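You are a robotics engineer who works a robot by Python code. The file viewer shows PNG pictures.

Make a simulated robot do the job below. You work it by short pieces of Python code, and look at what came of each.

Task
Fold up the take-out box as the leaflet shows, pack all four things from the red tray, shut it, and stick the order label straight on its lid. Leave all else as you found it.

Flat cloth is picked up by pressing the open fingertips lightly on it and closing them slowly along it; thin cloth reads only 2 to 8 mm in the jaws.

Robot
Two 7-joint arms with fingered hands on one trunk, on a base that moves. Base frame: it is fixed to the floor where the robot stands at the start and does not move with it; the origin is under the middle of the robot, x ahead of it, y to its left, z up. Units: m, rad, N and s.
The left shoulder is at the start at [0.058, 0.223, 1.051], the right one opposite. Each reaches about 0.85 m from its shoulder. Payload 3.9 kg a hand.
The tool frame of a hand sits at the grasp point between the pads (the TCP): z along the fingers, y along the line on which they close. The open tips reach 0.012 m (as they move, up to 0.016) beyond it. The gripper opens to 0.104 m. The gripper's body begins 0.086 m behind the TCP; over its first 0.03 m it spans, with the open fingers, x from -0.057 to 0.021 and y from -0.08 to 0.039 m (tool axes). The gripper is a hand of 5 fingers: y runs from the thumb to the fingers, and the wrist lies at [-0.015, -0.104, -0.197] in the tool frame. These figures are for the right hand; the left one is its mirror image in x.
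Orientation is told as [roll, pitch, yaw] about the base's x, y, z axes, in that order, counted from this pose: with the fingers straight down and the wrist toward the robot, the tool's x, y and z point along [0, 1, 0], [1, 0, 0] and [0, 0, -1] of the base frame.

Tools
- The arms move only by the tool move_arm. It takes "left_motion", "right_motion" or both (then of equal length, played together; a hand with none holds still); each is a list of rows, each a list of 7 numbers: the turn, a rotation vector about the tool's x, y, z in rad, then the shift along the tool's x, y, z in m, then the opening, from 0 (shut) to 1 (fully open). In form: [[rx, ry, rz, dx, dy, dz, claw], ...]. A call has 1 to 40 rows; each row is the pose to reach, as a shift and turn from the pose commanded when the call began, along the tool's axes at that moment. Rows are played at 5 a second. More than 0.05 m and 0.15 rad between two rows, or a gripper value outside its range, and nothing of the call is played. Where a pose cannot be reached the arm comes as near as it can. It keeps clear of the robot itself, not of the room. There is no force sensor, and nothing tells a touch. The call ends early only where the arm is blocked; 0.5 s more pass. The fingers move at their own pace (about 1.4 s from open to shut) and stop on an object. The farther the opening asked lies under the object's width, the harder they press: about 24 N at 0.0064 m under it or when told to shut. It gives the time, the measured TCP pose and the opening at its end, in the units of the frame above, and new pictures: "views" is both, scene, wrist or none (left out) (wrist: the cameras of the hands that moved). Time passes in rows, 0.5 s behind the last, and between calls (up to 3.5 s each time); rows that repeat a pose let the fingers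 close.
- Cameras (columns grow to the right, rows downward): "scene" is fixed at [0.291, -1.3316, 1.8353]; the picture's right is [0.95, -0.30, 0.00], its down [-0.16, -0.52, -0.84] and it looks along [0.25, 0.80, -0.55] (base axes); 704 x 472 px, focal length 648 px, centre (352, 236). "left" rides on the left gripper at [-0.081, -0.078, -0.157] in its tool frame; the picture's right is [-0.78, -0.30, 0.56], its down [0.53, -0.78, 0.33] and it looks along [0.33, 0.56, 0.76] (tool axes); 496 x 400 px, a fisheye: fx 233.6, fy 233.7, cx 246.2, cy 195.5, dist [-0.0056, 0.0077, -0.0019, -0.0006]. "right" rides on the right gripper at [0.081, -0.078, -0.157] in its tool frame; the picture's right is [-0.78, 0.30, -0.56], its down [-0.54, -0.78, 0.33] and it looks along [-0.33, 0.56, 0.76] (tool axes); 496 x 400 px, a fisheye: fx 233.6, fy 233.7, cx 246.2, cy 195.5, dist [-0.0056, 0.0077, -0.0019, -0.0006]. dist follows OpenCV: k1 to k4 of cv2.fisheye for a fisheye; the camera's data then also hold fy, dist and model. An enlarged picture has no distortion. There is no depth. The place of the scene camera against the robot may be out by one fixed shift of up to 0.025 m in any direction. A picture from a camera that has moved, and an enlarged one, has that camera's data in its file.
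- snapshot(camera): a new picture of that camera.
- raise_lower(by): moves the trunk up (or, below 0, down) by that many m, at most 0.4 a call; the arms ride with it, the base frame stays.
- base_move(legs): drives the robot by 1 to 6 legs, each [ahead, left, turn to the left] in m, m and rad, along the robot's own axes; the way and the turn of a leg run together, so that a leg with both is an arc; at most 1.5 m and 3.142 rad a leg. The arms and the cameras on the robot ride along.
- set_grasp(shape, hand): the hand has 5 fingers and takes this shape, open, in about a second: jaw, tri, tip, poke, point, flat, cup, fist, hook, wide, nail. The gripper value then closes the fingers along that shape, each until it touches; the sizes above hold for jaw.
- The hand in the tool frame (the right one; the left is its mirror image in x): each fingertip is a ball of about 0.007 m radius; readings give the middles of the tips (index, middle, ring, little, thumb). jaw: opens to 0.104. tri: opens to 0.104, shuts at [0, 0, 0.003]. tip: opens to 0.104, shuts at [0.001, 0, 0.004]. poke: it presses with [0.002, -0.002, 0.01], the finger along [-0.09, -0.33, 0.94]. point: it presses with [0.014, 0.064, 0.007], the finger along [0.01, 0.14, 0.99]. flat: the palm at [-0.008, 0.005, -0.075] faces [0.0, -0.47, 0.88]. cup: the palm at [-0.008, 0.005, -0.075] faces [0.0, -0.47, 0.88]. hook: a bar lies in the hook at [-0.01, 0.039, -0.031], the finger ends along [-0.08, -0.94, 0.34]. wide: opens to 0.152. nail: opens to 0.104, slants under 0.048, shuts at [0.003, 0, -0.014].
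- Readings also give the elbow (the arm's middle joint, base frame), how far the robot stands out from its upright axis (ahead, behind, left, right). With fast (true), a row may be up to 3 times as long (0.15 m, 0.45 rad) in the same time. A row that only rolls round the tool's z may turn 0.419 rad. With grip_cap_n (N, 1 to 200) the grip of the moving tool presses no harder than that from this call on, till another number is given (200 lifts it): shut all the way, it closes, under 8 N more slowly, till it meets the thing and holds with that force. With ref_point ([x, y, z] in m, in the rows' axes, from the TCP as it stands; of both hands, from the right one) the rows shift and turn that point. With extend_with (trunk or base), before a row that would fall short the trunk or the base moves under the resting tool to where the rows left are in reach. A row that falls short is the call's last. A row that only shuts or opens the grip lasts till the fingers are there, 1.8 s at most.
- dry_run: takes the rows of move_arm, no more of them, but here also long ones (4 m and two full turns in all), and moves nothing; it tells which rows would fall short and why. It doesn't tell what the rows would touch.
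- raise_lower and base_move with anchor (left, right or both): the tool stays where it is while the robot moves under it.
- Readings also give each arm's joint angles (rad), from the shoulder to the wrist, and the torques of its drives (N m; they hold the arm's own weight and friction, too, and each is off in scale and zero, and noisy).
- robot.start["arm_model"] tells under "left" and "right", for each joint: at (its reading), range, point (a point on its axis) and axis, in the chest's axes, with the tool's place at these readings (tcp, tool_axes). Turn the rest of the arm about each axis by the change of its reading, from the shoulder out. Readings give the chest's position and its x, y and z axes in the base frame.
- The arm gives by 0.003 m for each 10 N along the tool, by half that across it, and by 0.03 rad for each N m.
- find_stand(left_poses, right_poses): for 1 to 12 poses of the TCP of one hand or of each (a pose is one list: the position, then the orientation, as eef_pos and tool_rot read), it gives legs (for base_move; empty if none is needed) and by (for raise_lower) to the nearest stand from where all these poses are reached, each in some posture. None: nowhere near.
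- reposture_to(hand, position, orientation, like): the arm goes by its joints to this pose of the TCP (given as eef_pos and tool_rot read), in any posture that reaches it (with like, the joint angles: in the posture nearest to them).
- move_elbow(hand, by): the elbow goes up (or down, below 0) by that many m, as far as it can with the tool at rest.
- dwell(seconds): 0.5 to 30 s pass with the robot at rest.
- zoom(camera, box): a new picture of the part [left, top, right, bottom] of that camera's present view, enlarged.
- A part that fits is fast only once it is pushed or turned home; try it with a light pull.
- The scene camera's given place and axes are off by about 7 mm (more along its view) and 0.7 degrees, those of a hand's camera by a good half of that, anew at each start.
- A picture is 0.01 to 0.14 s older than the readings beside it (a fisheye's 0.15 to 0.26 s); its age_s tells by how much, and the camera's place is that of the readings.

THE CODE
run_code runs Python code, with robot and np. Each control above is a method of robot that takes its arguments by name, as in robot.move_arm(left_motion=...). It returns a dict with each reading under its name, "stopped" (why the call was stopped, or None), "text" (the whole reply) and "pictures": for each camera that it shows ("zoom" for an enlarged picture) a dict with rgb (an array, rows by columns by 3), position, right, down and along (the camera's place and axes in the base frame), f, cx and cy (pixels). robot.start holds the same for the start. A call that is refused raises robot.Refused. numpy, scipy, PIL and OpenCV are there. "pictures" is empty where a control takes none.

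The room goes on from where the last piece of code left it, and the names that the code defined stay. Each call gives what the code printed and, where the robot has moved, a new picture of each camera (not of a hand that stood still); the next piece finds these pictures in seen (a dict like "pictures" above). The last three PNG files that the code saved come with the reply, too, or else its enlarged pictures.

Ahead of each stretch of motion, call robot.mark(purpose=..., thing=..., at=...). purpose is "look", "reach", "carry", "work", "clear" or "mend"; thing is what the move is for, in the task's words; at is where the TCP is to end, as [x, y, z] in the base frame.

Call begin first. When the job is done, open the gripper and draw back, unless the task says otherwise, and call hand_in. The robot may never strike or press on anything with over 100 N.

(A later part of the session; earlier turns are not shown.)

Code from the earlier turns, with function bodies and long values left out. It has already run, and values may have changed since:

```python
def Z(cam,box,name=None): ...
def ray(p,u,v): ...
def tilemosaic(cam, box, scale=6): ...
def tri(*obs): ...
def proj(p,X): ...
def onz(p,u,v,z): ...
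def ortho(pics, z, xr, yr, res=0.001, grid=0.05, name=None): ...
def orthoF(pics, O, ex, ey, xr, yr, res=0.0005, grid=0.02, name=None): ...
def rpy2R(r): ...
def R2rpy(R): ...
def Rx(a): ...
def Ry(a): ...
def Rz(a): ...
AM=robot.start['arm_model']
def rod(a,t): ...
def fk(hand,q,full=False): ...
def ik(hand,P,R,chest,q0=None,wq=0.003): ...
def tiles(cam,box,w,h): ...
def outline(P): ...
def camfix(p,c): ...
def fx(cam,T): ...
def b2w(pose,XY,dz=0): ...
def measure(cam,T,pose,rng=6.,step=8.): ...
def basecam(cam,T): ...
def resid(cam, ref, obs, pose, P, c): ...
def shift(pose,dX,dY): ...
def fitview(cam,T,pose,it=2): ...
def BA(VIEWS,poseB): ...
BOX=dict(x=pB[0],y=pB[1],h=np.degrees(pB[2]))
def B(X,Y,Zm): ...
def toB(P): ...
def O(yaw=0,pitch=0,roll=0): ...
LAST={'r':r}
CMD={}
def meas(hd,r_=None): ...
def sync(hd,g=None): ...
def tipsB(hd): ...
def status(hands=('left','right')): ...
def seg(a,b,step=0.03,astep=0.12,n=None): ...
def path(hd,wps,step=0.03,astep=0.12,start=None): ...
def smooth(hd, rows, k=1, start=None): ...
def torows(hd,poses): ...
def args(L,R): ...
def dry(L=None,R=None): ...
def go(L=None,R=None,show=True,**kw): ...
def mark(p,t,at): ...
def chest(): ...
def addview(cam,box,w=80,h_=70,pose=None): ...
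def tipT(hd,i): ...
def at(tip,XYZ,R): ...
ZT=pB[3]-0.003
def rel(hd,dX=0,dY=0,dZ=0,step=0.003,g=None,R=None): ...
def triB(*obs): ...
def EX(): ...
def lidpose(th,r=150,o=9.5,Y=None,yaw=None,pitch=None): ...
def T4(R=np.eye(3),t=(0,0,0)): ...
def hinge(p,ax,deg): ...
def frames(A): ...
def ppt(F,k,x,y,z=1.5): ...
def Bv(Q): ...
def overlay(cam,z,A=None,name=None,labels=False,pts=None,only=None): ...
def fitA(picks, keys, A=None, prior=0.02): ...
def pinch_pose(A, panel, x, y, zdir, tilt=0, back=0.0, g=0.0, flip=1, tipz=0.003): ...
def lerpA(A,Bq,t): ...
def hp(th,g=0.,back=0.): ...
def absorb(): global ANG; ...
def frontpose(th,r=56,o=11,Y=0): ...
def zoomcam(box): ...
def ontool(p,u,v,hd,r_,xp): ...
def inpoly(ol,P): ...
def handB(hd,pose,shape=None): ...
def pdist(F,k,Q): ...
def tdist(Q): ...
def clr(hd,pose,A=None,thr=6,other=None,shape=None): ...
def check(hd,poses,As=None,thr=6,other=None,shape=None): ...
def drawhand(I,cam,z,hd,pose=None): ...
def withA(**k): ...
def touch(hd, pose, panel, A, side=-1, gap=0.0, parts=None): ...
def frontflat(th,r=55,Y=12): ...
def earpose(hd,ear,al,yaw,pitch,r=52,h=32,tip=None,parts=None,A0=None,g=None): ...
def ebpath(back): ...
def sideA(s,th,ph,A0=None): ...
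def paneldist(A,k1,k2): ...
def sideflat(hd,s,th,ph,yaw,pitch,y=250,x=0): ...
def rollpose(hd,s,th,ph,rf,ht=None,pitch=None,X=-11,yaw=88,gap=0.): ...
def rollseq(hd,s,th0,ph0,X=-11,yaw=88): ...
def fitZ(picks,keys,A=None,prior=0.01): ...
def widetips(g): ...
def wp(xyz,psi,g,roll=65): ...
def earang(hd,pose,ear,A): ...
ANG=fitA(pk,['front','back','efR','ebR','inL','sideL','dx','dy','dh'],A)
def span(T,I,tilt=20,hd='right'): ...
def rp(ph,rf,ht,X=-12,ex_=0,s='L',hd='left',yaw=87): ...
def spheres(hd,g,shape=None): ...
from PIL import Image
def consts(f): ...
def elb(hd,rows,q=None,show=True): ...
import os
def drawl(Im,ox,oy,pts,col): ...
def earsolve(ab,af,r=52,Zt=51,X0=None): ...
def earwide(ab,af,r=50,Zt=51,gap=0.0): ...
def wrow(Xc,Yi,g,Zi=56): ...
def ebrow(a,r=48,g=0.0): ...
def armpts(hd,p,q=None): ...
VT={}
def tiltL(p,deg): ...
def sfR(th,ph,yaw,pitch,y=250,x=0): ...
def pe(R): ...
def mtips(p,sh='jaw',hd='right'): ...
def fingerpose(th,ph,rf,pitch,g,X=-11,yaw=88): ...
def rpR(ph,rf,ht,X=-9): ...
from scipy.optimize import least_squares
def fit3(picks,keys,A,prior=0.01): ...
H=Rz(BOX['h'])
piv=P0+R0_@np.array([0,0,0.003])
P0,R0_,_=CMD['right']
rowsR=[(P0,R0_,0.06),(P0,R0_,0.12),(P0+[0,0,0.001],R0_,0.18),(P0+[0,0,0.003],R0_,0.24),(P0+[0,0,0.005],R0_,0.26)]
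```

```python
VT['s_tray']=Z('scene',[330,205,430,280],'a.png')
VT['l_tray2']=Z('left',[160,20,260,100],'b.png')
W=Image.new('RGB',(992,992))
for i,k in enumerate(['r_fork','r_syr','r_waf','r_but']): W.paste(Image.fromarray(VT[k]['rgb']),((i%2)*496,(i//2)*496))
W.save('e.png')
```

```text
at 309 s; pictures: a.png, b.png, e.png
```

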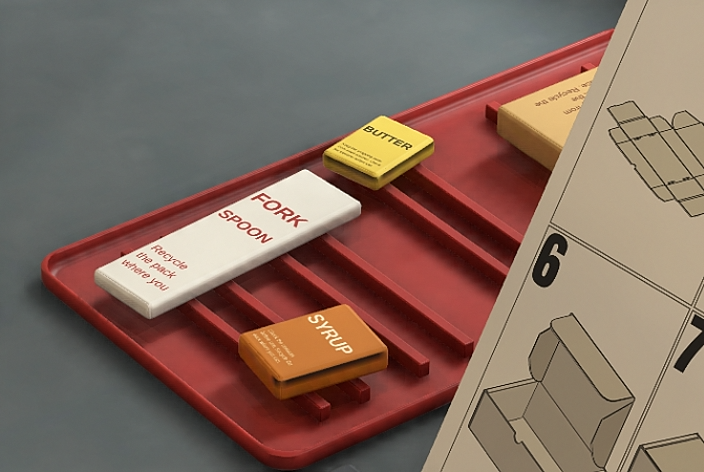

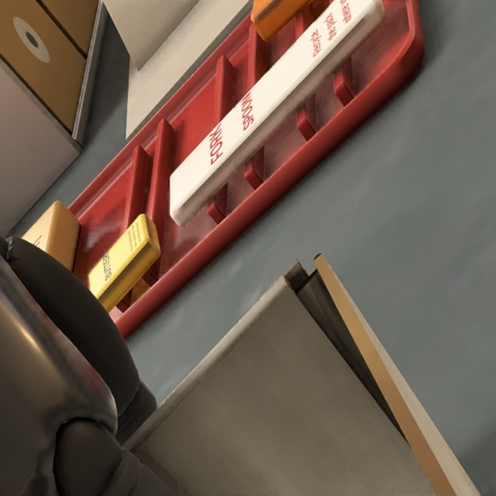

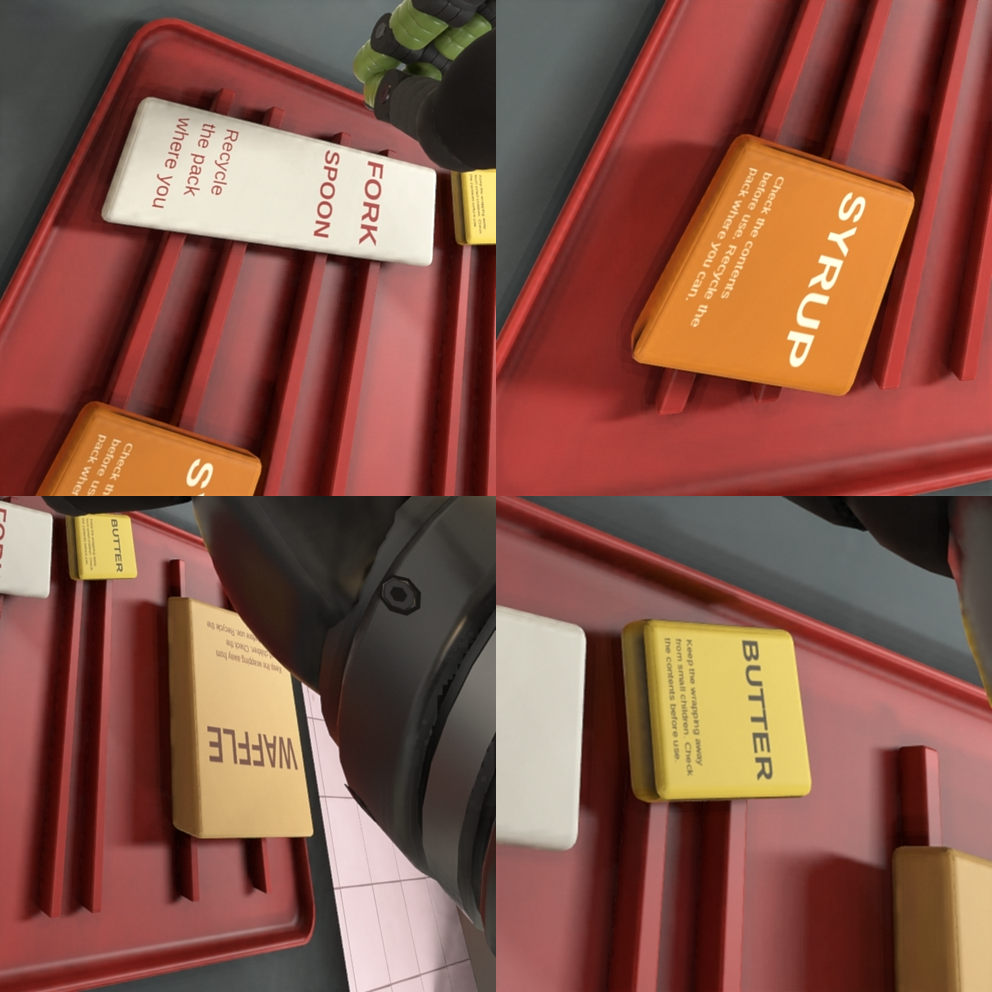

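```python
def cub(it,su,sv,top):
    h=np.radians(it[2]); u=np.array([np.cos(h),np.sin(h)]); v=np.array([-np.sin(h),np.cos(h)])
    xy=np.array(it[:2])+u*su*it[3]/2000+v*sv*it[4]/2000
    return np.r_[xy,ZT+(it[5] if top else it[6])/1000]
def fitcub(picks,x0,pri=(0,0,0,0,0,0,0.2)):
    ps=[fx({'r':'right','s':'scene','l':'left'}[k[0]],VT[k]) for k,*_ in picks]; x0=np.array(x0,float)
    def f(x):
        it=x.copy(); it[:2]/=1000; o=[]
        for p,(k,u,v,su,sv,top) in zip(ps,picks):
            W=cub(it,su,sv,top); d=np.linalg.norm(W-p['position']); o+=list((proj(p,W)-np.array([u,v]))*d/p['f']*1000)
        return np.r_[o,(np.array(pri)+0.003)*(x-x0)]
    s=least_squares(f,x0,loss='soft_l1'); it=s.x.copy(); it[:2]/=1000
    print(it.round(3),'BOX',toB([it[0],it[1],ZT]).round(0),'res',np.linalg.norm(s.fun[:2*len(picks)].reshape(-1,2),axis=1).round(1)); return it
IT={}
IT['fork']=fitcub([('r_fork',142,96,-1,1,1),('r_fork',438,168,1,1,1),('r_fork',433,266,1,-1,1),('r_fork',102,220,-1,-1,1),('r_fork2',144,58,-1,1,1),('r_fork2',464,178,1,1,1),('r_fork2',457,280,1,-1,1),('r_fork2',86,188,-1,-1,1),
('s_tray',93,271,-1,1,1),('s_tray',308,167,1,1,1),('s_tray',362,203,1,-1,1),('s_tray',149,307,-1,-1,1),('s_tray',150,320,-1,-1,0),('s_tray',95,283,-1,1,0),('l_tray2',169,211,1,1,1),('l_tray2',169,175,1,-1,1),('l_tray2',178,227,1,1,0)],[780,130,26,130,40,25,15])
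IT['syrup']=fitcub([('r_syr',252,146,-1,1,1),('r_syr',420,193,1,1,1),('r_syr',352,396,1,-1,1),('r_syr',135,360,-1,-1,1),('s_tray',238,337,-1,1,1),('s_tray',345,303,1,1,1),('s_tray',388,346,1,-1,1),('s_tray',276,382,-1,-1,1),('s_tray',278,401,-1,-1,0),('s_tray',388,364,1,-1,0),('r_fork',88,402,-1,1,0)][:-1],[780,50,15,55,45,28,15])
IT['butter']=fitcub([('r_but',152,124,-1,1,1),('r_but',295,136,1,1,1),('r_but',317,301,1,-1,1),('r_but',164,305,-1,-1,1),('r_but',125,126,-1,1,0),('r_but',141,305,-1,-1,0),('s_tray',322,150,-1,1,1),('s_tray',379,115,1,1,1),('s_tray',436,141,1,-1,1),('s_tray',377,178,-1,-1,1),('s_tray',377,191,-1,-1,0),('l_tray2',143,213,-1,-1,1),('l_tray2',151,238,-1,1,1)][:-2],[870,195,35,40,40,26,15])
IT['waffle']=fitcub([('r_waf',186,101,-1,1,1),('r_waf',198,343,-1,-1,1),('r_waf',314,340,1,-1,1),('r_waf',167,102,-1,1,0),('r_waf',174,330,-1,-1,0),('s_tray',497,104,-1,1,1),('s_tray',498,133,-1,1,0),('r_but',412,351,-1,1,1),('r_but',395,357,-1,1,0)][:-2],[1000,170,20,100,100,38,15],(0,0,0,0,0,0,1.0))
```

```text
[  0.779   0.144  24.026 128.763  38.223  21.222  14.223] BOX [ -83. -428.    0.] res [2.9 3.1 1.9 2.2 0.7 2.2 2.8 0.2 0.6 1.7 1.3 0.4 0.7 0.9 2.9 2.3 3.9]
[7.8700e-01 5.1000e-02 9.4680e+00 5.3670e+01 3.8938e+01 2.2389e+01
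 1.3794e+01] BOX [-128. -509.    0.] res [1.5 1.5 0.8 0.9 0.9 0.7 1.7 0.7 1.1 1.1]
[ 0.87   0.198 31.255 43.271 33.878 17.984 10.449] BOX [  23. -433.    0.] res [0.4 0.6 0.4 0.7 1.1 0.3 1.4 0.4 0.7 0.4 0.7]
[  0.993   0.171  18.72  100.216  99.234  25.773  12.16 ] BOX [ 110. -525.    0.] res [1.3 0.8 0.1 1.  0.6 2.4 1.9]
at 309 s; pictures: none, as the robot has not moved
```

```python
zb=Z('scene',[232,90,360,176],'a.png')
zr=Z('right',[140,20,340,220],'b.png')
zr2=Z('right',[300,40,496,240],'c.png')
n_,Q,r_=handB('right',(B(0,0,0),Rz(BOX['h']),0.6),'jaw')
for i,a in enumerate(n_):
    if a.startswith('index') or a.startswith('little'): print(a,Q[i].round(0),round(r_[i],1))
cp,cR=chest()
for hd in ('left','right'):
    f=fk(hd,np.array(LAST['r'][hd+'_joint angles']),True); print(hd,toB(cp+cR@f[2][1]).round(0), AM[hd]['range'] if 'range' in AM[hd] else AM[hd].keys())
```

```text
index [ 10.  31. -78.] 8.5
index [ 10.  32. -71.] 8.5
index [  9.  32. -63.] 8.5
index [  9.  33. -56.] 8.5
index [  9.  34. -48.] 8.5
index [  8.  34. -41.] 8.5
index [  8.  35. -34.] 8.5
index [  7.  36. -26.] 8.5
index [  7.  36. -19.] 8.5
index [  7.  37. -11.] 8.5
index_tip [ 6. 38. -4.] 8.5
index_tip [ 6. 38.  3.] 8.5
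little [-48.  24. -78.] 8.5
little [-48.  25. -72.] 8.5
little [-47.  27. -67.] 8.5
little [-47.  28. -61.] 8.5
little [-46.  29. -56.] 8.5
little [-46.  30. -50.] 8.5
little [-45.  32. -44.] 8.5
little [-45.  33. -39.] 8.5
little [-44.  34. -33.] 8.5
little [-44.  36. -27.] 8.5
little_tip [-43.  37. -22.] 8.5
little_tip [-43.  38. -16.] 8.5
left [-528.  184.  262.] [[-1.15192, 2.96706], [-0.40143, 2.56563], [-2.56563, 2.56563], [0.03491, 2.51327], [-2.86234, 2.86234], [-2.00713, 2.00713], [-3.00197, 3.00197]]
right [-571. -260.  262.] [[-1.15192, 2.96706], [-0.40143, 2.56563], [-2.56563, 2.56563], [0.03491, 2.51327], [-2.86234, 2.86234], [-2.00713, 2.00713], [-3.00197, 3.00197]]
at 309 s; pictures: a.png, b.png, c.png
```

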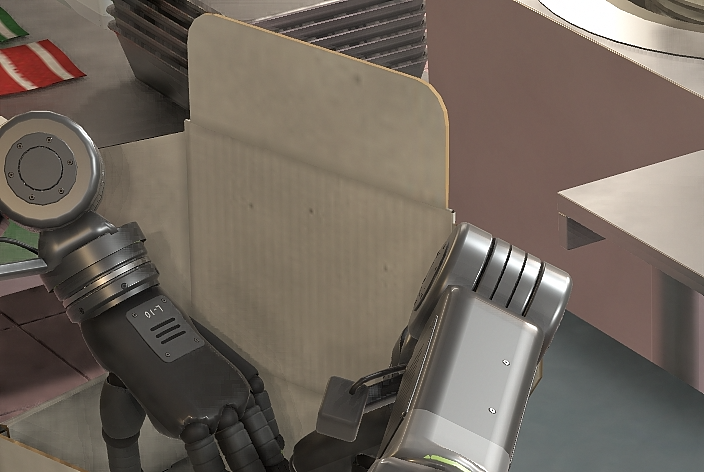

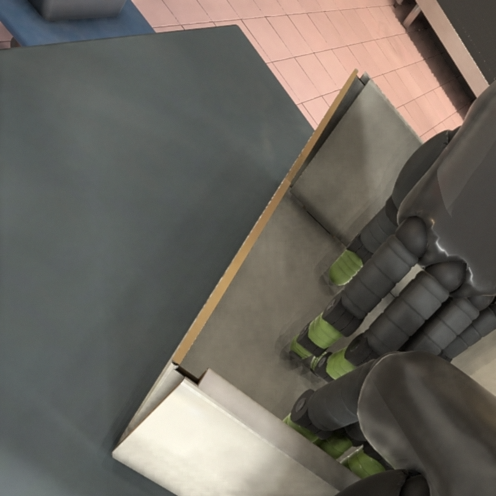

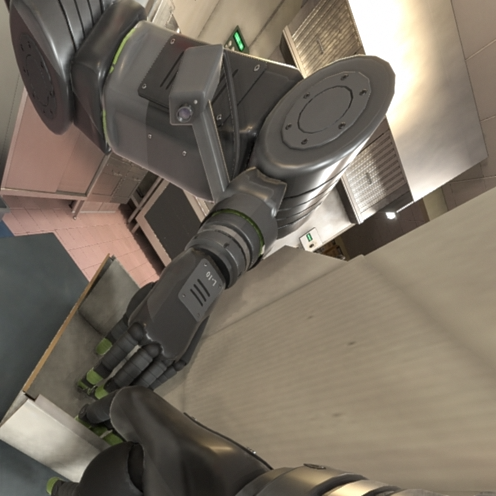

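```python
zl=Z('left',[140,30,300,190],'d.png'); os.remove('d.png')
pk=[('scene',zb,185,121,'lid',298,106.5,3),('scene',zb,454,210,'lid',298,-106.5,1.5),('right',zr,355,70,'front',-152.3,115,0),('right',zr,112,455,'floor',-74.3,-117,0),('right',zr,173,361,'front',-152.3,-115,0),('left',zl,266,127,'front',-152.3,-115,1.5),('left',zl,20,388,'back',152.7,-115,1.5),('left',zl,378,341,'front',-152.3,10.6,3),('scene',zb,3,428,'sideL',-75.4,196.5,1.5)][:-1]
A1=fit3(pk,['dx','dy','dh','front','back','lid'],withA(lid=0,back=86,front=86),prior=0.15)
ANG.update(A1); ANG.update(rimR=85,inR=95,sideR=90,dustR=1.5,dustL=15,tuck=3); absorb(); print(BOX)
def ytouch(hd,p,panel,A,sg):
    # slide along box Y (sg=+1: toward +Y) until the hand just touches the panel
    F=frames(A); ey=Rz(BOX['h'])[:,1]*sg; P=p[0]-ey*0.06
    for i in range(200):
        n,Q,r_=handB(hd,(P,p[1],p[2])); d=(pdist(F,panel,Q)-r_).min()
        if d<0.1: break
        P=P+ey*max(d*0.7,0.1)/1000
    return (P,p[1],p[2])
def dustrow(hd,al,tilt=0,g=0.6,roll=55,Zt=158,over=14,lead=0):
    s='R' if hd=='right' else 'L'; sg=1 if hd=='right' else -1
    A=withA(**{'dust'+s:al}); F=frames(A)
    e=ppt(F,'dust'+s,240,-sg*176.2,1.5)
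    X=e[0]+over if al<=90 else ppt(frames(withA(**{'dust'+s:90})),'dust'+s,240,-sg*176.2,1.5)[0]+over+(al-90)*0.08
    R=O(sg*(90+tilt),0,-sg*roll)
    p=ytouch(hd,(B(X,e[1]-sg*55,Zt),R,g),'dust'+s,A,sg)
    return (p[0]+Rz(BOX['h'])[:,1]*sg*lead/1000,p[1],p[2]),A
als=[(1.5,6),(10,6),(20,5),(32,3),(45,0),(58,0),(72,0),(86,0),(98,0),(109,0),(120,0)]
D=[dustrow('right',a,t) for a,t in als]
for (p,A),a in zip(D,als): print(a,toB(p[0]).round(0),clr('right',p,A,thr=10,other=CMD['left']),armpts('right',p)[1:])
```

```text
{'dx': -0.0, 'dy': -0.3, 'dh': 0.0, 'front': 87.2, 'back': 87.6, 'lid': -2.7} res [0.6 0.7 2.2 1.2 2.4 4.  2.9 3.1]
{'x': np.float64(0.6085525788538565), 'y': np.float64(0.5446933322982799), 'h': np.float64(34.055026656785486)}
(1.5, 6) [  98. -228.  158.] {'dustR': 'middle 0, ring 0, index_tip 6'} (array([-314., -451.,  193.]), array([ -44., -348.,  283.]), 0.0, 0.98)
(10, 6) [  87. -227.  158.] {'dustR': 'middle 0, ring 0, index_tip 6'} (array([-320., -458.,  191.]), array([ -54., -347.,  283.]), 0.0, 1.01)
(20, 5) [  76. -224.  158.] {'dustR': 'ring 0, middle 0, index_tip 6'} (array([-328., -466.,  190.]), array([ -68., -342.,  283.]), 0.0, 1.04)
(32, 3) [  63. -218.  158.] {'dustR': 'ring 0, middle 0, index 7'} (array([-335., -475.,  191.]), array([ -85., -331.,  283.]), 0.1, 1.03)
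(45, 0) [  50. -209.  158.] {'dustR': 'middle 0, ring 1, index 7'} (array([-339., -480.,  192.]), array([-103., -314.,  283.]), 0.1, 0.93)
(58, 0) [  41. -197.  158.] {'dustR': 'middle 0, ring 1, index 7'} (array([-339., -479.,  190.]), array([-112., -301.,  283.]), 0.1, 0.88)
(72, 0) [  33. -182.  158.] {'dustR': 'middle 0, ring 1, index 7'} (array([-336., -475.,  188.]), array([-120., -286.,  283.]), 0.1, 0.84)
(86, 0) [  30. -165.  158.] {'dustR': 'middle 0, ring 1, ring_tip 5'} (array([-330., -468.,  185.]), array([-123., -269.,  283.]), 0.1, 0.83)
(98, 0) [  31. -151.  158.] {'dustR': 'ring 0, ring_tip 0, middle 1'} (array([-323., -459.,  184.]), array([-122., -256.,  283.]), 0.1, 0.83)
(109, 0) [  32. -143.  158.] {'dustR': 'ring_tip 0, ring 2, middle_tip 3'} (array([-319., -454.,  184.]), array([-121., -247.,  283.]), 0.1, 0.83)
(120, 0) [  32. -135.  158.] {'dustR': 'ring_tip 0, middle_tip 3, ring 4'} (array([-316., -449.,  183.]), array([-121., -240.,  283.]), 0.1, 0.84)
at 309 s; pictures: 913_zoom.png
```

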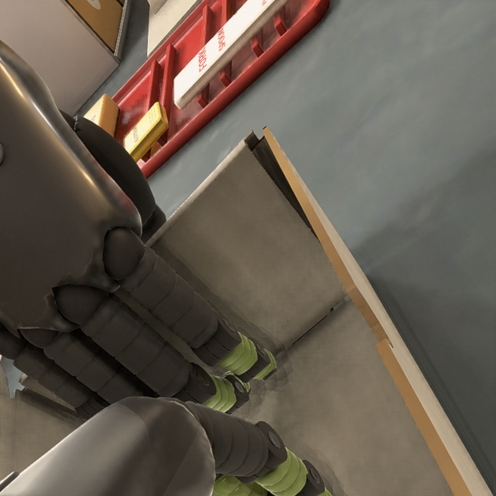

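```python
p0=D[0][0]; b=toB(p0[0])
P0,R0_,_=CMD['right']
wps=[(B(-7,-117,70),O(90,0,0),0.3,0.03),(B(-10,-122,112),O(90,0,-8),0.45,0.025),(B(-5,-195,140),O(93,0,-32),0.6,0.04),(B(45,b[1]-18,155),O(96,0,-50),0.6,0.04),(B(b[0],b[1]-12,158),p0[1],0.6,0.03)]
rowsR=smooth('right',path('right',wps,astep=0.13))
check('right',rowsR,thr=8)
t=dry(None,rowsR); assert t.startswith('every')
mark('reach','right dust flap of the lid',rowsR[-1][0])
go(None,rowsR)
print(toB(LAST['r']['right_elbow']).round(0))
zr=Z('right',[110,0,370,260],'b.png')
zb=Z('scene',[262,105,358,170],'a.png')
zl=Z('left',[150,90,270,210],'d.png')
```

```text
0 [  -6. -117.   46.] {'rimR': 'little 8', 'inR': 'middle_tip 5, index_tip 5, ring_tip 6'}
1 [  -7. -118.   69.] {'rimR': 'index 7, little_tip 7', 'inR': 'middle_tip 5, index_tip 5, ring_tip 6'}
2 [  -9. -119.   91.] {'rimR': 'index_tip 8', 'inR': 'index_tip 8'}
every row is in reach
right fingertips at the last pose, as now bent (base frame): [[0.811, 0.413, 0.941], [0.818, 0.419, 0.955], [0.823, 0.423, 0.97], [0.82, 0.425, 0.99], [0.84, 0.383, 0.947]]
t 313.3 stopped None
right tcp [  96.7 -242.8  160.3] err [-0.9 -2.8  2.3] rot err [-0.2  0.3 -0.1] w 0.062 q [ 1.46  0.6  -0.96  1.24  1.69 -0.92 -1.71]
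   index [  91.2 -204.9  152.1] middle [ 102.5 -204.4  167.5] thumb [ 103.5 -281.5  158.5] tq [18.28, 1.63, 7.08, 1.82, 0.35, 0.94, 0.02]
[-319. -456.  193.]
at 313 s; pictures: scene, right, b.png, a.png, d.png
```

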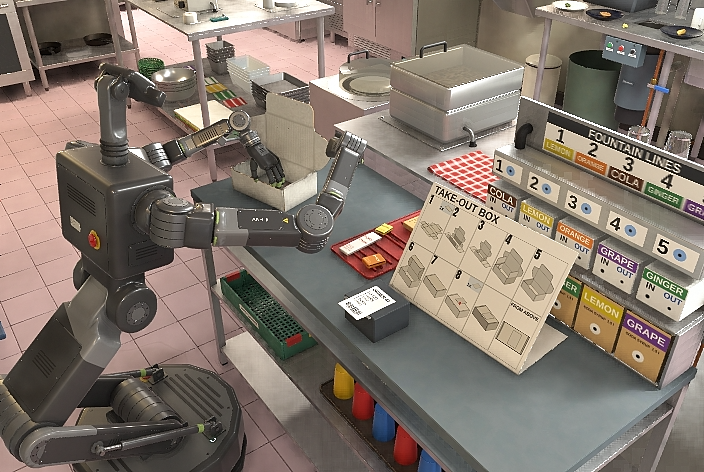

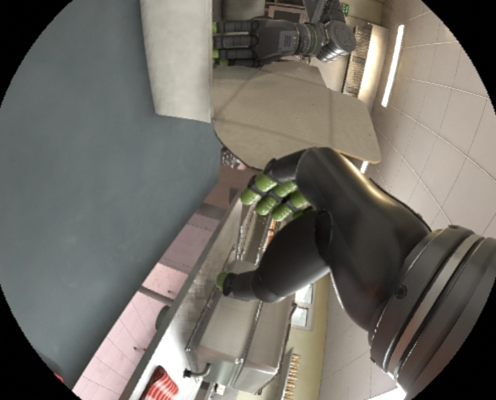

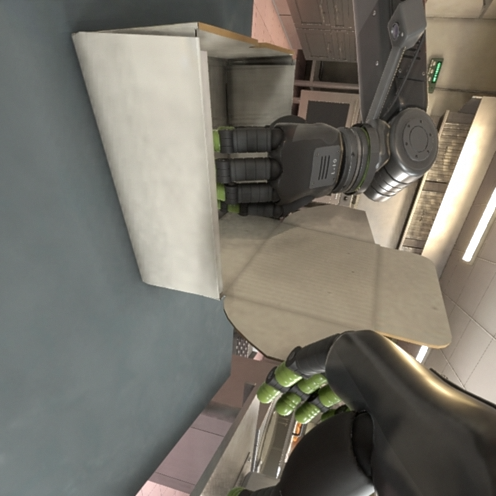

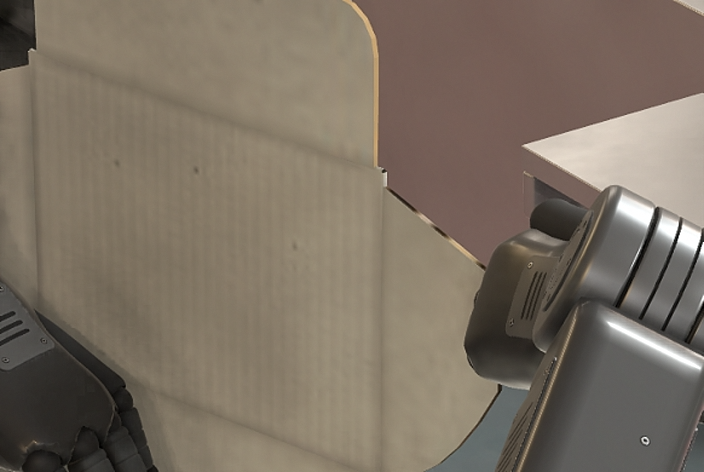

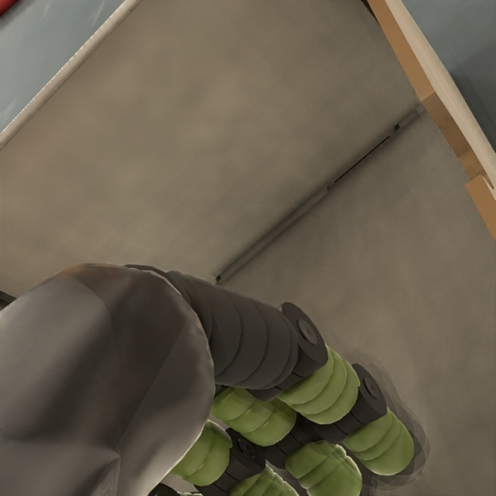

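```python
overlay('right',zr,ANG,'b.png',only=['lid','dustR','sideR','tuck']); overlay('scene',zb,ANG,'a.png',only=['lid','dustR','tuck'])
I=Image.open('b.png').convert('RGB'); drawhand(I,'right',zr,'right'); I.save('b.png')
```

```text
at 313 s; pictures: a.png, b.png
```

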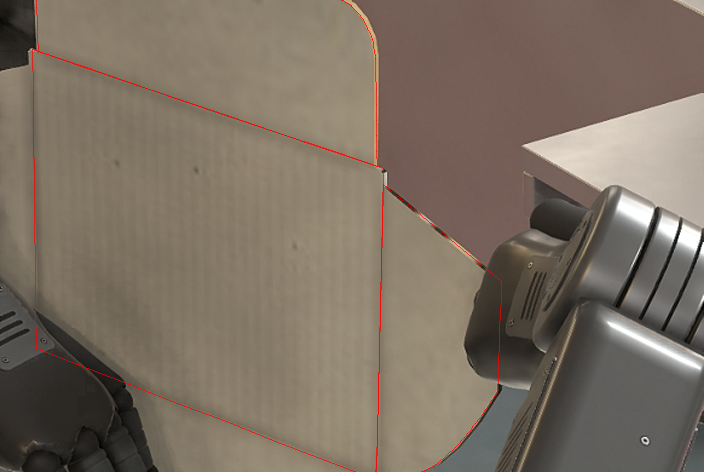

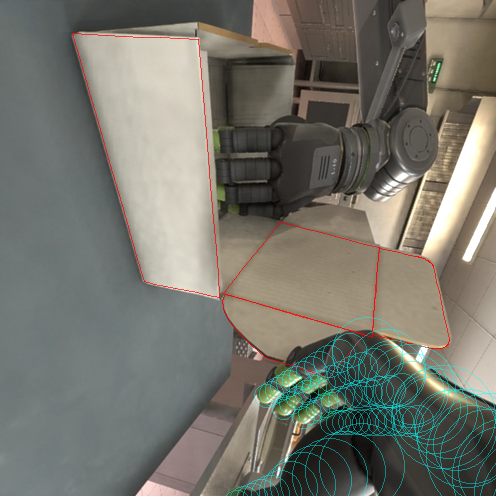

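```python
als=[(1.5,8,-5),(10,8,-4),(20,6,-3),(32,4,-3),(45,2,-3),(58,0,-3),(72,0,-3),(86,0,-3),(98,0,-1),(109,0,1),(120,0,2)]
D=[dustrow('right',a,t,lead=l) for a,t,l in als]
rowsR=[d[0] for d in D[:5]]
mark('work','right dust flap of the lid',D[-1][0][0])
go(None,rowsR); status(['left'])
zr=Z('right',[110,0,370,260],'b.png')
zb=Z('scene',[232,90,360,176],'a.png')
```

```text
t 314.9 stopped None
right tcp [  50.3 -213.2  159.6] err [-0.1 -1.7  1.6] rot err [ 0.1  0.1 -0. ] w 0.0626 q [ 1.44  0.72 -1.04  1.57  1.48 -0.8  -1.33]
   index [  47.5 -175.1  151.5] middle [  58.7 -175.3  166.9] thumb [  54.5 -252.3  157.7] tq [16.46, 1.82, 7.83, 0.71, 0.18, 1.03, 0.06]
t 314.9 stopped None
left tcp [-10.2  30.8  14.8] err [ 1.  -0.3  4.8] rot err [ 0.  -0.5 -0.2] w 0.061 q [ 1.22  0.44 -0.74  1.26  1.42 -1.51 -0.89]
   index [-15.4  -6.8  11.2] middle [ 1.9 -6.7 11. ] thumb [-11.   70.3  10.9] tq [10.77, 0.41, 2.34, 2.83, 0.68, 0.08, 0.02]
at 315 s; pictures: scene, right, b.png, a.png
```

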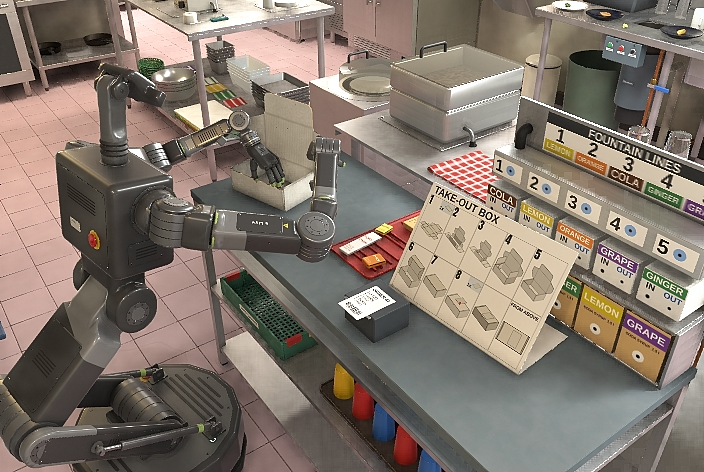

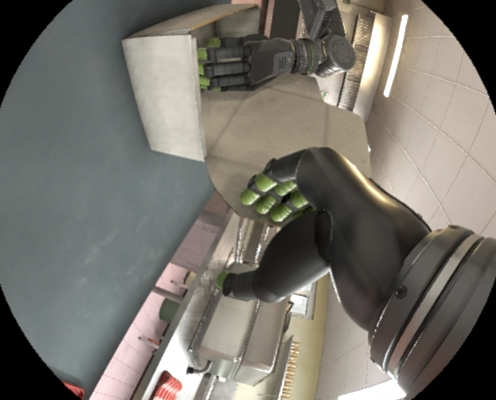

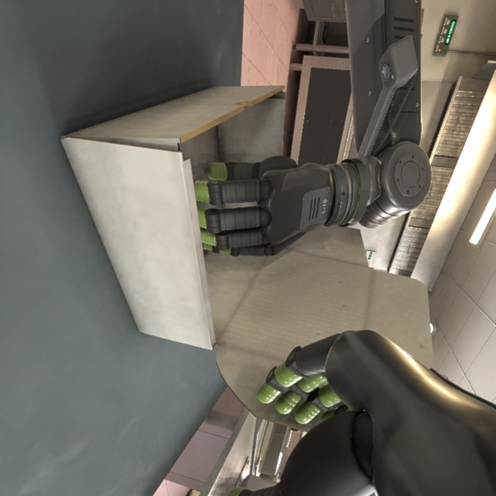

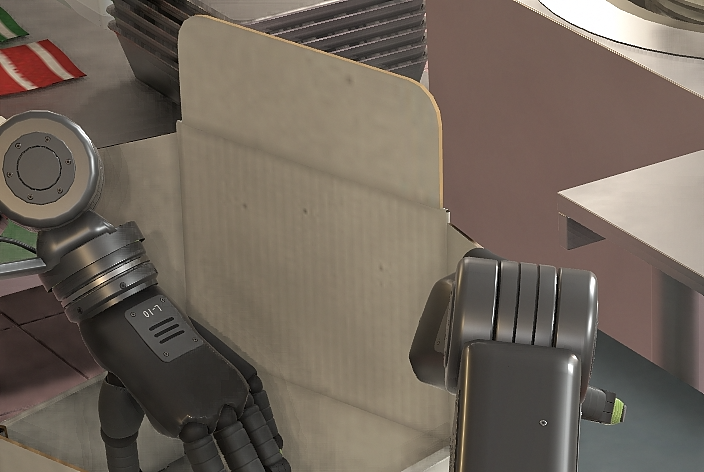

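```python
pk=[('scene',zb,177,121,'lid',298,106.5,3),('scene',zb,448,210,'lid',298,-106.5,1.5),('right',zr,283,86,'front',-152.3,115,0),('right',zr,62,138,'floor',-74.3,-117,0),('right',zr,179,137,'front',-152.3,-115,0),('right',zr,139,332,'floor',74.3,-117,0),('right',zr,213,349,'sideR',75.4,-196.5,0),('right',zr,258,420,'dustR',216.5,-176.2,3)]
A1=fit3(pk,['dx','dy','dh','front','lid','dustR'],ANG,prior=0.05)
overlay('right',zr,A1,'b.png',only=['lid','dustR','sideR','tuck'])
ANG.update(A1); absorb(); print(BOX)
als=[(2,9,24),(10,7,25),(20,3,26),(32,-2,26),(45,-8,24),(58,-12,21),(72,-15,18),(86,-15,16),(98,-15,16),(109,-15,16),(120,-15,16)]
def dustrow(hd,al,tilt=0,g=1.0,roll=60,Zt=158,over=14,lead=0,A0=None):
    s='R' if hd=='right' else 'L'; sg=1 if hd=='right' else -1
    A=dict(A0 or ANG); A['dust'+s]=al; F=frames(A); A9=dict(A); A9['dust'+s]=min(al,90)
    e=ppt(frames(A9),'dust'+s,240,-sg*176.2,1.5)
    R=O(sg*(90+tilt),0,-sg*roll)
    tip=np.array([-sg*0.011,(7+52*g)/1000,0.004])
    X=e[0]+over+max(0,al-90)*0.1
    p=ytouch(hd,(at(tip,(X,e[1]-sg*15,Zt+8),R),R,g),'dust'+s,A,sg)
    return (p[0]+Rz(BOX['h'])[:,1]*sg*lead/1000,p[1],p[2]),A
D=[dustrow('right',a,t,over=o) for a,t,o in als]
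for (p,A),a in zip(D,als): print(a,toB(p[0]).round(0),mtips(p)['middle'],clr('right',p,A,thr=10,other=CMD['left']),armpts('right',p)[1:])
```

```text
{'dx': 1.1, 'dy': 1.8, 'dh': 0.2, 'front': 86.0, 'lid': -0.9, 'dustR': -6.9} res [0.9 1.1 0.8 1.1 0.5 3.1 0.6 3.1]
{'x': np.float64(0.6084367861983558), 'y': np.float64(0.546818040084411), 'h': np.float64(34.20666990103902)}
(2, 9, 24) [ 105. -243.  158.] [ 104. -183.  166.] {'dustR': 'middle 0, ring 2, index_tip 5'} (array([-319., -451.,  180.]), array([ -41., -372.,  270.]), 0.1, 0.97)
(10, 7, 25) [  94. -242.  158.] [  95. -183.  166.] {'dustR': 'middle 0, ring 2, index_tip 6'} (array([-328., -462.,  179.]), array([ -56., -366.,  270.]), 0.1, 1.02)
(20, 3, 26) [  79. -240.  158.] [  85. -181.  166.] {'dustR': 'middle 0, ring 2, index 5'} (array([-341., -478.,  183.]), array([ -79., -353.,  270.]), 0.0, 1.08)
(32, -2, 26) [  61. -235.  158.] [  72. -177.  166.] {'dustR': 'middle 0, ring 2, index 6'} (array([-352., -490.,  187.]), array([-106., -334.,  270.]), 0.0, 0.94)
(45, -8, 24) [  40. -226.  158.] [  57. -169.  166.] {'dustR': 'middle 0, ring 2, index 5'} (array([-357., -491.,  175.]), array([-136., -307.,  270.]), 0.1, 0.79)
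(58, -12, 21) [  24. -214.  158.] [  45. -159.  166.] {'dustR': 'middle 0, ring 2, index_tip 5'} (array([-356., -484.,  160.]), array([-158., -283.,  270.]), 0.1, 0.68)
(72, -15, 18) [  10. -199.  158.] [  34. -144.  166.] {'dustR': 'middle 0, ring 2, index_tip 5'} (array([-350., -472.,  148.]), array([-174., -257.,  270.]), 0.1, 0.61)
(86, -15, 16) [   5. -181.  158.] [  29. -127.  166.] {'dustR': 'middle 0, ring 1, index_tip 3'} (array([-343., -462.,  144.]), array([-180., -240.,  270.]), 0.1, 0.59)
(98, -15, 16) [   6. -167.  158.] [  30. -112.  166.] {'dustR': 'middle 0, ring 1, middle_tip 2'} (array([-335., -451.,  142.]), array([-179., -226.,  270.]), 0.1, 0.6)
(109, -15, 16) [   7. -155.  158.] [  31. -100.  166.] {'dustR': 'ring_tip 0, middle_tip 1, ring 1'} (array([-329., -442.,  140.]), array([-178., -214.,  270.]), 0.1, 0.61)
(120, -15, 16) [   8. -146.  158.] [ 32. -91. 166.] {'dustR': 'ring_tip 0, middle_tip 2, ring 3'} (array([-324., -435.,  140.]), array([-177., -204.,  270.]), 0.1, 0.62)
at 315 s; pictures: b.png
```

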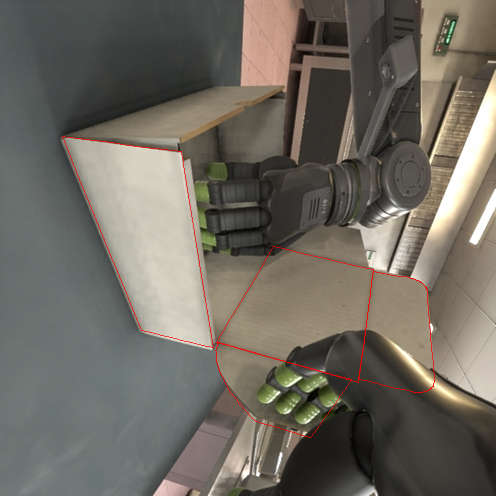

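```python
als=[(-6,12,26),(3,10,26),(12,7,26),(22,3,26),(33,-2,26),(45,-8,24),(58,-12,21),(72,-15,19),(86,-15,18),(98,-15,18),(109,-15,18),(120,-15,18)]
D=[dustrow('right',a,t,over=o) for a,t,o in als]
p0=D[0][0]; b=toB(p0[0]); print(b)
wps=[(B(62,-250,158),O(96,0,-57),0.85,0.025),(B(95,b[1]-17,158),p0[1],1.0,0.025),(B(b[0],b[1]-10,158),p0[1],1.0,0.02)]
rowsR=path('right',wps,astep=0.13)
check('right',rowsR,thr=8)
t=dry(None,rowsR); assert t.startswith('every')
mark('mend','right dust flap of the lid: get behind its edge',rowsR[-1][0])
go(None,rowsR)
zr=Z('right',[170,60,350,240],'b.png')
zb=Z('scene',[262,105,358,170],'a.png')
overlay('right',zr,ANG,'b.png',only=['lid','dustR','sideR','tuck']); overlay('scene',zb,ANG,'a.png',only=['lid','dustR','tuck'])
```

```text
[ 119.34407169 -240.64450482  158.47372056]
every row is in reach
right fingertips at the last pose, as now bent (base frame): [[0.82, 0.43, 0.94], [0.827, 0.437, 0.956], [0.83, 0.44, 0.972], [0.826, 0.44, 0.991], [0.878, 0.379, 0.947]]
t 316.8 stopped None
right tcp [ 118.5 -252.9  160.6] err [-0.8 -2.2  2.6] rot err [-0.  -0.1  0.1] w 0.0985 q [ 1.46  0.54 -0.91  1.04  1.86 -0.98 -2.06]
   index [ 105.2 -197.3  153.5] middle [ 114.9 -194.4  168.1] thumb [ 132.5 -310.2  160.2] tq [17.87, 2.3, 6.0, 2.62, 0.54, 0.8, 0.14]
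at 317 s; pictures: scene, right, b.png, a.png
```

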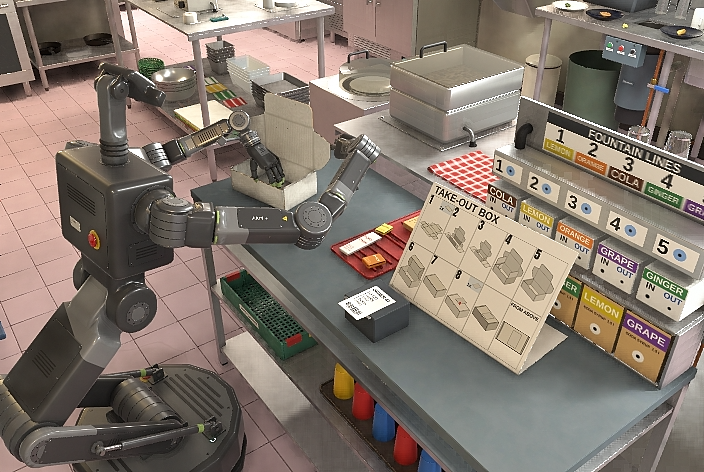

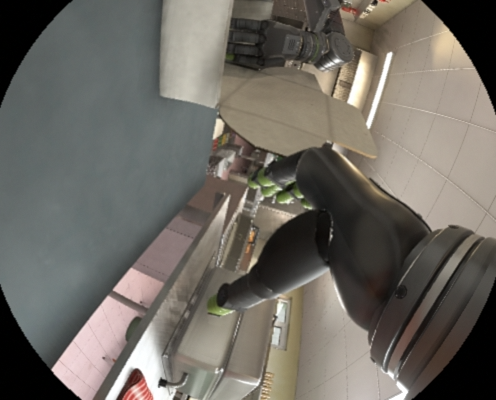

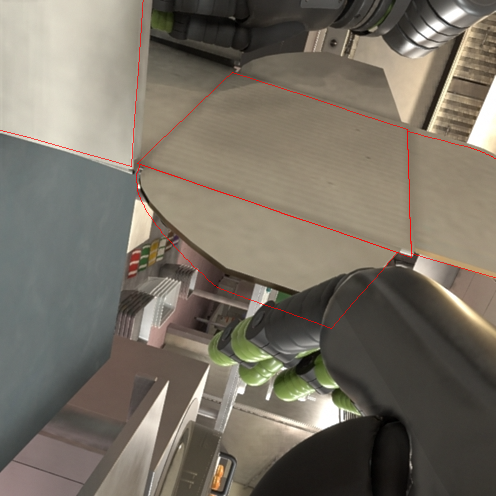

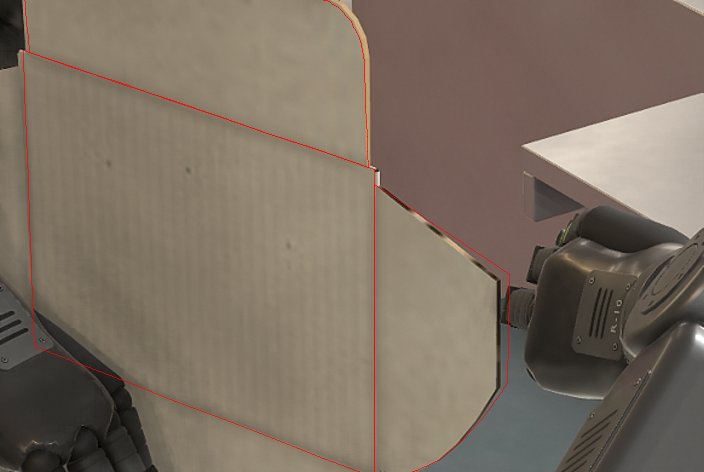

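```python
ANG['dustR']=-1
rowsR=[d[0] for d in D[1:6]]
ey=Rz(BOX['h'])[:,1]; ex=Rz(BOX['h'])[:,0]
rowsR=[(p[0]-ey*0.002+ex*0.003,p[1],p[2]) for p in rowsR]
mark('work','right dust flap of the lid',D[-1][0][0])
go(None,rowsR); status(['left'])
zr=Z('right',[130,40,370,280],'b.png')
zb=Z('scene',[232,90,360,176],'a.png')
```

```text
t 318.2 stopped None
right tcp [  41.9 -232.2  158.9] err [-1.4 -4.   0.4] rot err [ 0.1  0.3 -0.4] w 0.0982 q [ 1.43  0.78 -1.1   1.73  1.11 -0.71 -0.94]
   index [  48.8 -175.5  152.1] middle [  59.  -176.2  166.7] thumb [  35.  -290.8  158.2] tq [15.67, 0.07, 7.41, 1.8, 0.18, 1.33, 0.05]
t 318.2 stopped None
left tcp [-11.4  28.8  14.7] err [ 0.7 -0.5  4.7] rot err [ 0.1 -0.4 -0.4] w 0.0611 q [ 1.22  0.44 -0.74  1.26  1.42 -1.51 -0.89]
   index [-16.9  -8.8  11. ] middle [-0.3 -9.2 10.5] thumb [-12.1  68.3  10.8] tq [11.14, -0.27, 2.42, 2.7, 0.63, 0.24, 0.01]
at 318 s; pictures: scene, right, b.png, a.png
```

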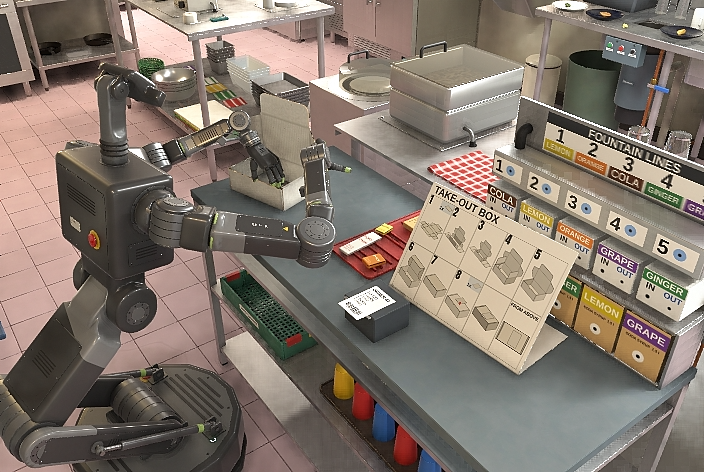

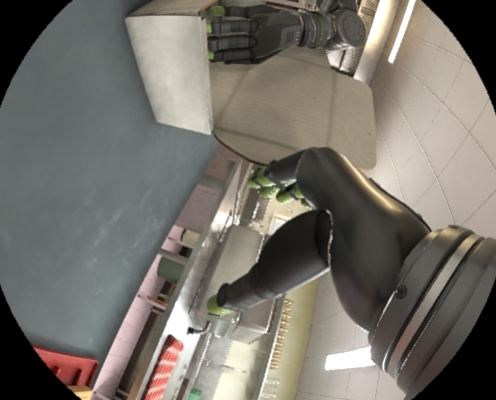

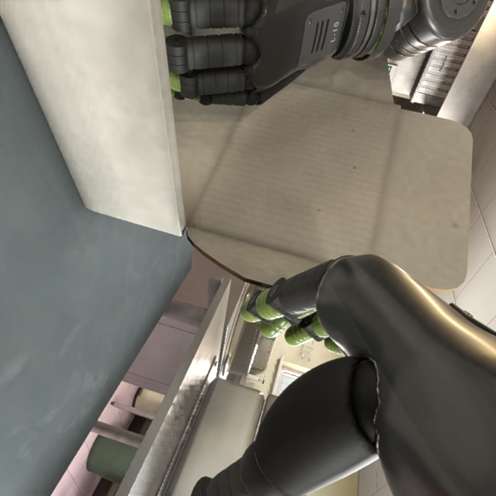

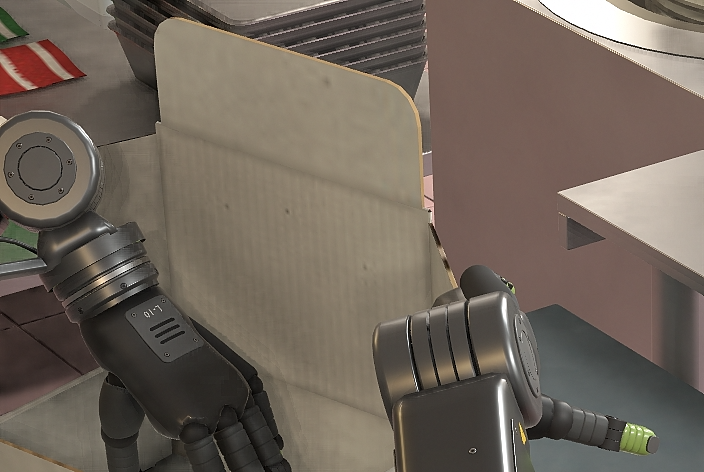

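```python
rowsR=[d[0] for d in D[6:]]
rowsR=[(p[0]+ey*l/1000+ex*0.002,p[1],p[2]) for p,l in zip(rowsR,(-1,0,0,1,2,3))]
go(None,rowsR); status(['left'])
zr=Z('right',[130,40,370,280],'b.png')
zb=Z('scene',[232,90,360,176],'a.png')
zl=Z('left',[0,0,250,220],'c.png')
```

```text
t 320.6 stopped None
right tcp [  11.1 -145.9  158.5] err [-1. -2. -0.] rot err [ 0.3 -0.1 -0. ] w 0.1029 q [ 1.39  0.59 -1.09  1.89  0.64 -0.98 -0.48]
   index [ 24.6 -90.3 151.7] middle [ 34.5 -92.2 166.3] thumb [  -2.5 -203.3  157.8] tq [14.51, 1.42, 7.46, 1.53, -0.51, 1.1, 0.04]
t 320.6 stopped None
left tcp [-11.3  29.1  14.9] err [ 0.8 -0.2  4.9] rot err [-0.1 -0.5 -0.4] w 0.0611 q [ 1.22  0.44 -0.74  1.26  1.42 -1.51 -0.89]
   index [-16.8  -8.5  11.3] middle [ 0.  -9.1 11.2] thumb [-12.   68.6  10.9] tq [10.88, 0.18, 2.15, 2.77, 0.64, 0.18, 0.03]
at 321 s; pictures: scene, right, b.png, a.png, c.png
```

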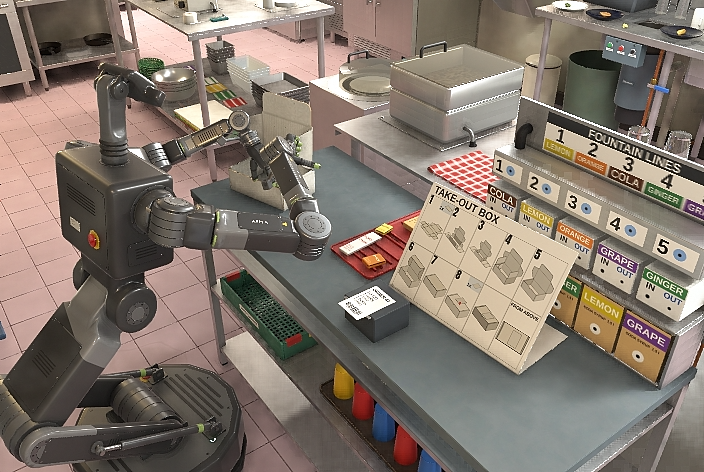

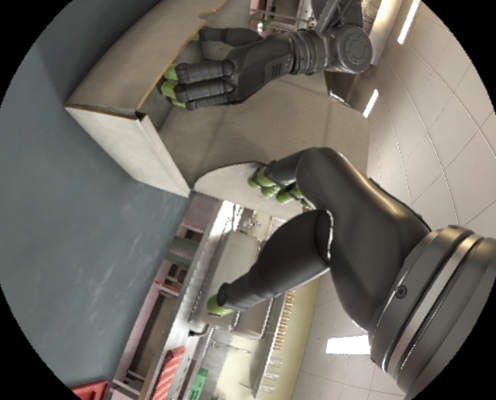

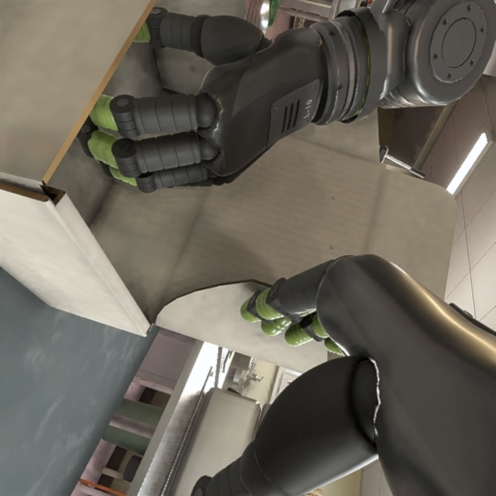

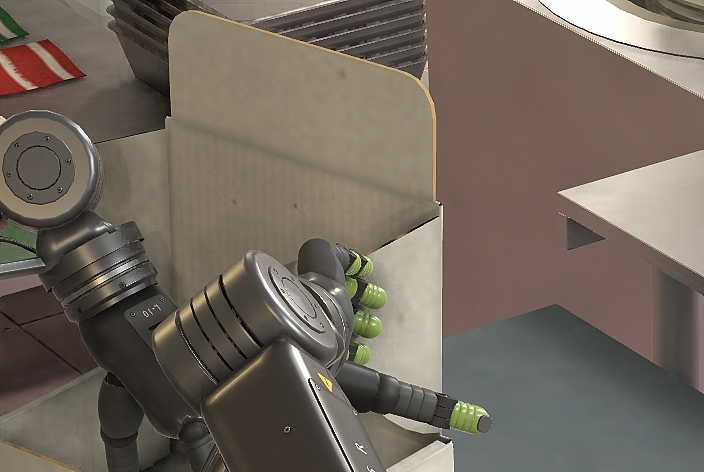

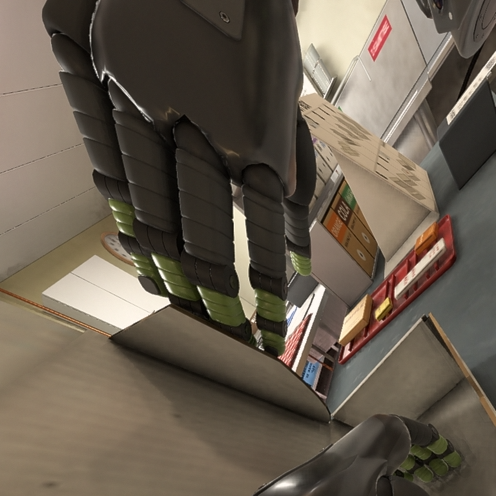

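```python
pk=[('scene',zb,166,118,'lid',298,106.5,3),('scene',zb,441,204,'lid',298,-106.5,1.5),('right',zr,44,183,'front',-152.3,-115,0),('right',zr,148,334,'sideR',75.4,-196.5,0),('right',zr,252,280,'dustR',216.5,-176.2,0),
('left',zl,168,305,'dustR',266.8,-176.2,1.5),('left',zl,272,357,'dustR',216.5,-176.2,1.5),('left',zl,111,340,'dustR',290.9,-106.5,1.5),('left',zl,429,313,'front',-152.3,-115,1.5),('left',zl,329,420,'back',152.7,-115,1.5)]
A1=fit3(pk,['dx','dy','dh','lid','dustR'],withA(dustR=118),prior=0.02)
```

```text
{'dx': -0.9, 'dy': 7.4, 'dh': 2.1, 'lid': -2.4, 'dustR': 115.2} res [0.6 1.2 0.3 1.  2.3 0.3 9.4 2.3 2.2 4.5]
at 321 s; pictures: none, as the robot has not moved
```

```python
ANG.update(A1); absorb(); print(BOX)
n_,Q,r_=handB('right',(B(0,0,0),Rz(BOX['h']),0.7),'wide')
import collections
print(collections.Counter([str(a) for a in n_]))
for i,a in enumerate(n_):
    if not any(k in a for k in ('index','middle','ring','little','thumb')): print(a,Q[i].round(0),round(r_[i],1),end='; ')
print()
# leaflet: two sheets meeting at the top
zs3=Z('scene',[380,170,600,390],'a.png')
zl3=Z('left',[140,10,230,100],'b.png')
```

```text
{'x': np.float64(0.6035341196777722), 'y': np.float64(0.5523983870461675), 'h': np.float64(36.267971011018204)}
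Counter({'palm': 24, 'index': 10, 'middle': 10, 'ring': 10, 'little': 10, 'thumb': 10, 'wrist': 4, 'index_tip': 2, 'middle_tip': 2, 'ring_tip': 2, 'little_tip': 2, 'thumb_tip': 2, 'cam': 1})
palm [  -1.  -45. -135.] 16.0; palm [   1.  -31. -126.] 16.0; palm [   2.  -17. -116.] 16.0; palm [   4.   -3. -107.] 16.0; palm [  6.  11. -97.] 16.0; palm [  8.  25. -88.] 16.0; palm [ -12.  -45. -135.] 16.0; palm [ -12.  -31. -126.] 16.0; palm [ -11.  -17. -116.] 16.0; palm [ -11.   -3. -107.] 16.0; palm [-10.  11. -97.] 16.0; palm [-10.  25. -88.] 16.0; palm [ -22.  -45. -135.] 16.0; palm [ -23.  -31. -126.] 16.0; palm [ -24.  -17. -116.] 16.0; palm [ -25.   -3. -107.] 16.0; palm [-26.  11. -97.] 16.0; palm [-27.  25. -88.] 16.0; palm [ -31.  -45. -135.] 16.0; palm [ -33.  -31. -126.] 16.0; palm [ -36.  -17. -116.] 16.0; palm [ -38.   -3. -107.] 16.0; palm [-40.  11. -97.] 16.0; palm [-42.  25. -88.] 16.0; wrist [ -15.  -66. -147.] 34.0; wrist [ -15.  -79. -164.] 37.7; wrist [ -15.  -91. -180.] 41.3; wrist [ -15. -104. -197.] 45.0; cam [  81.  -84. -170.] 25.0;
at 321 s; pictures: a.png, b.png
```

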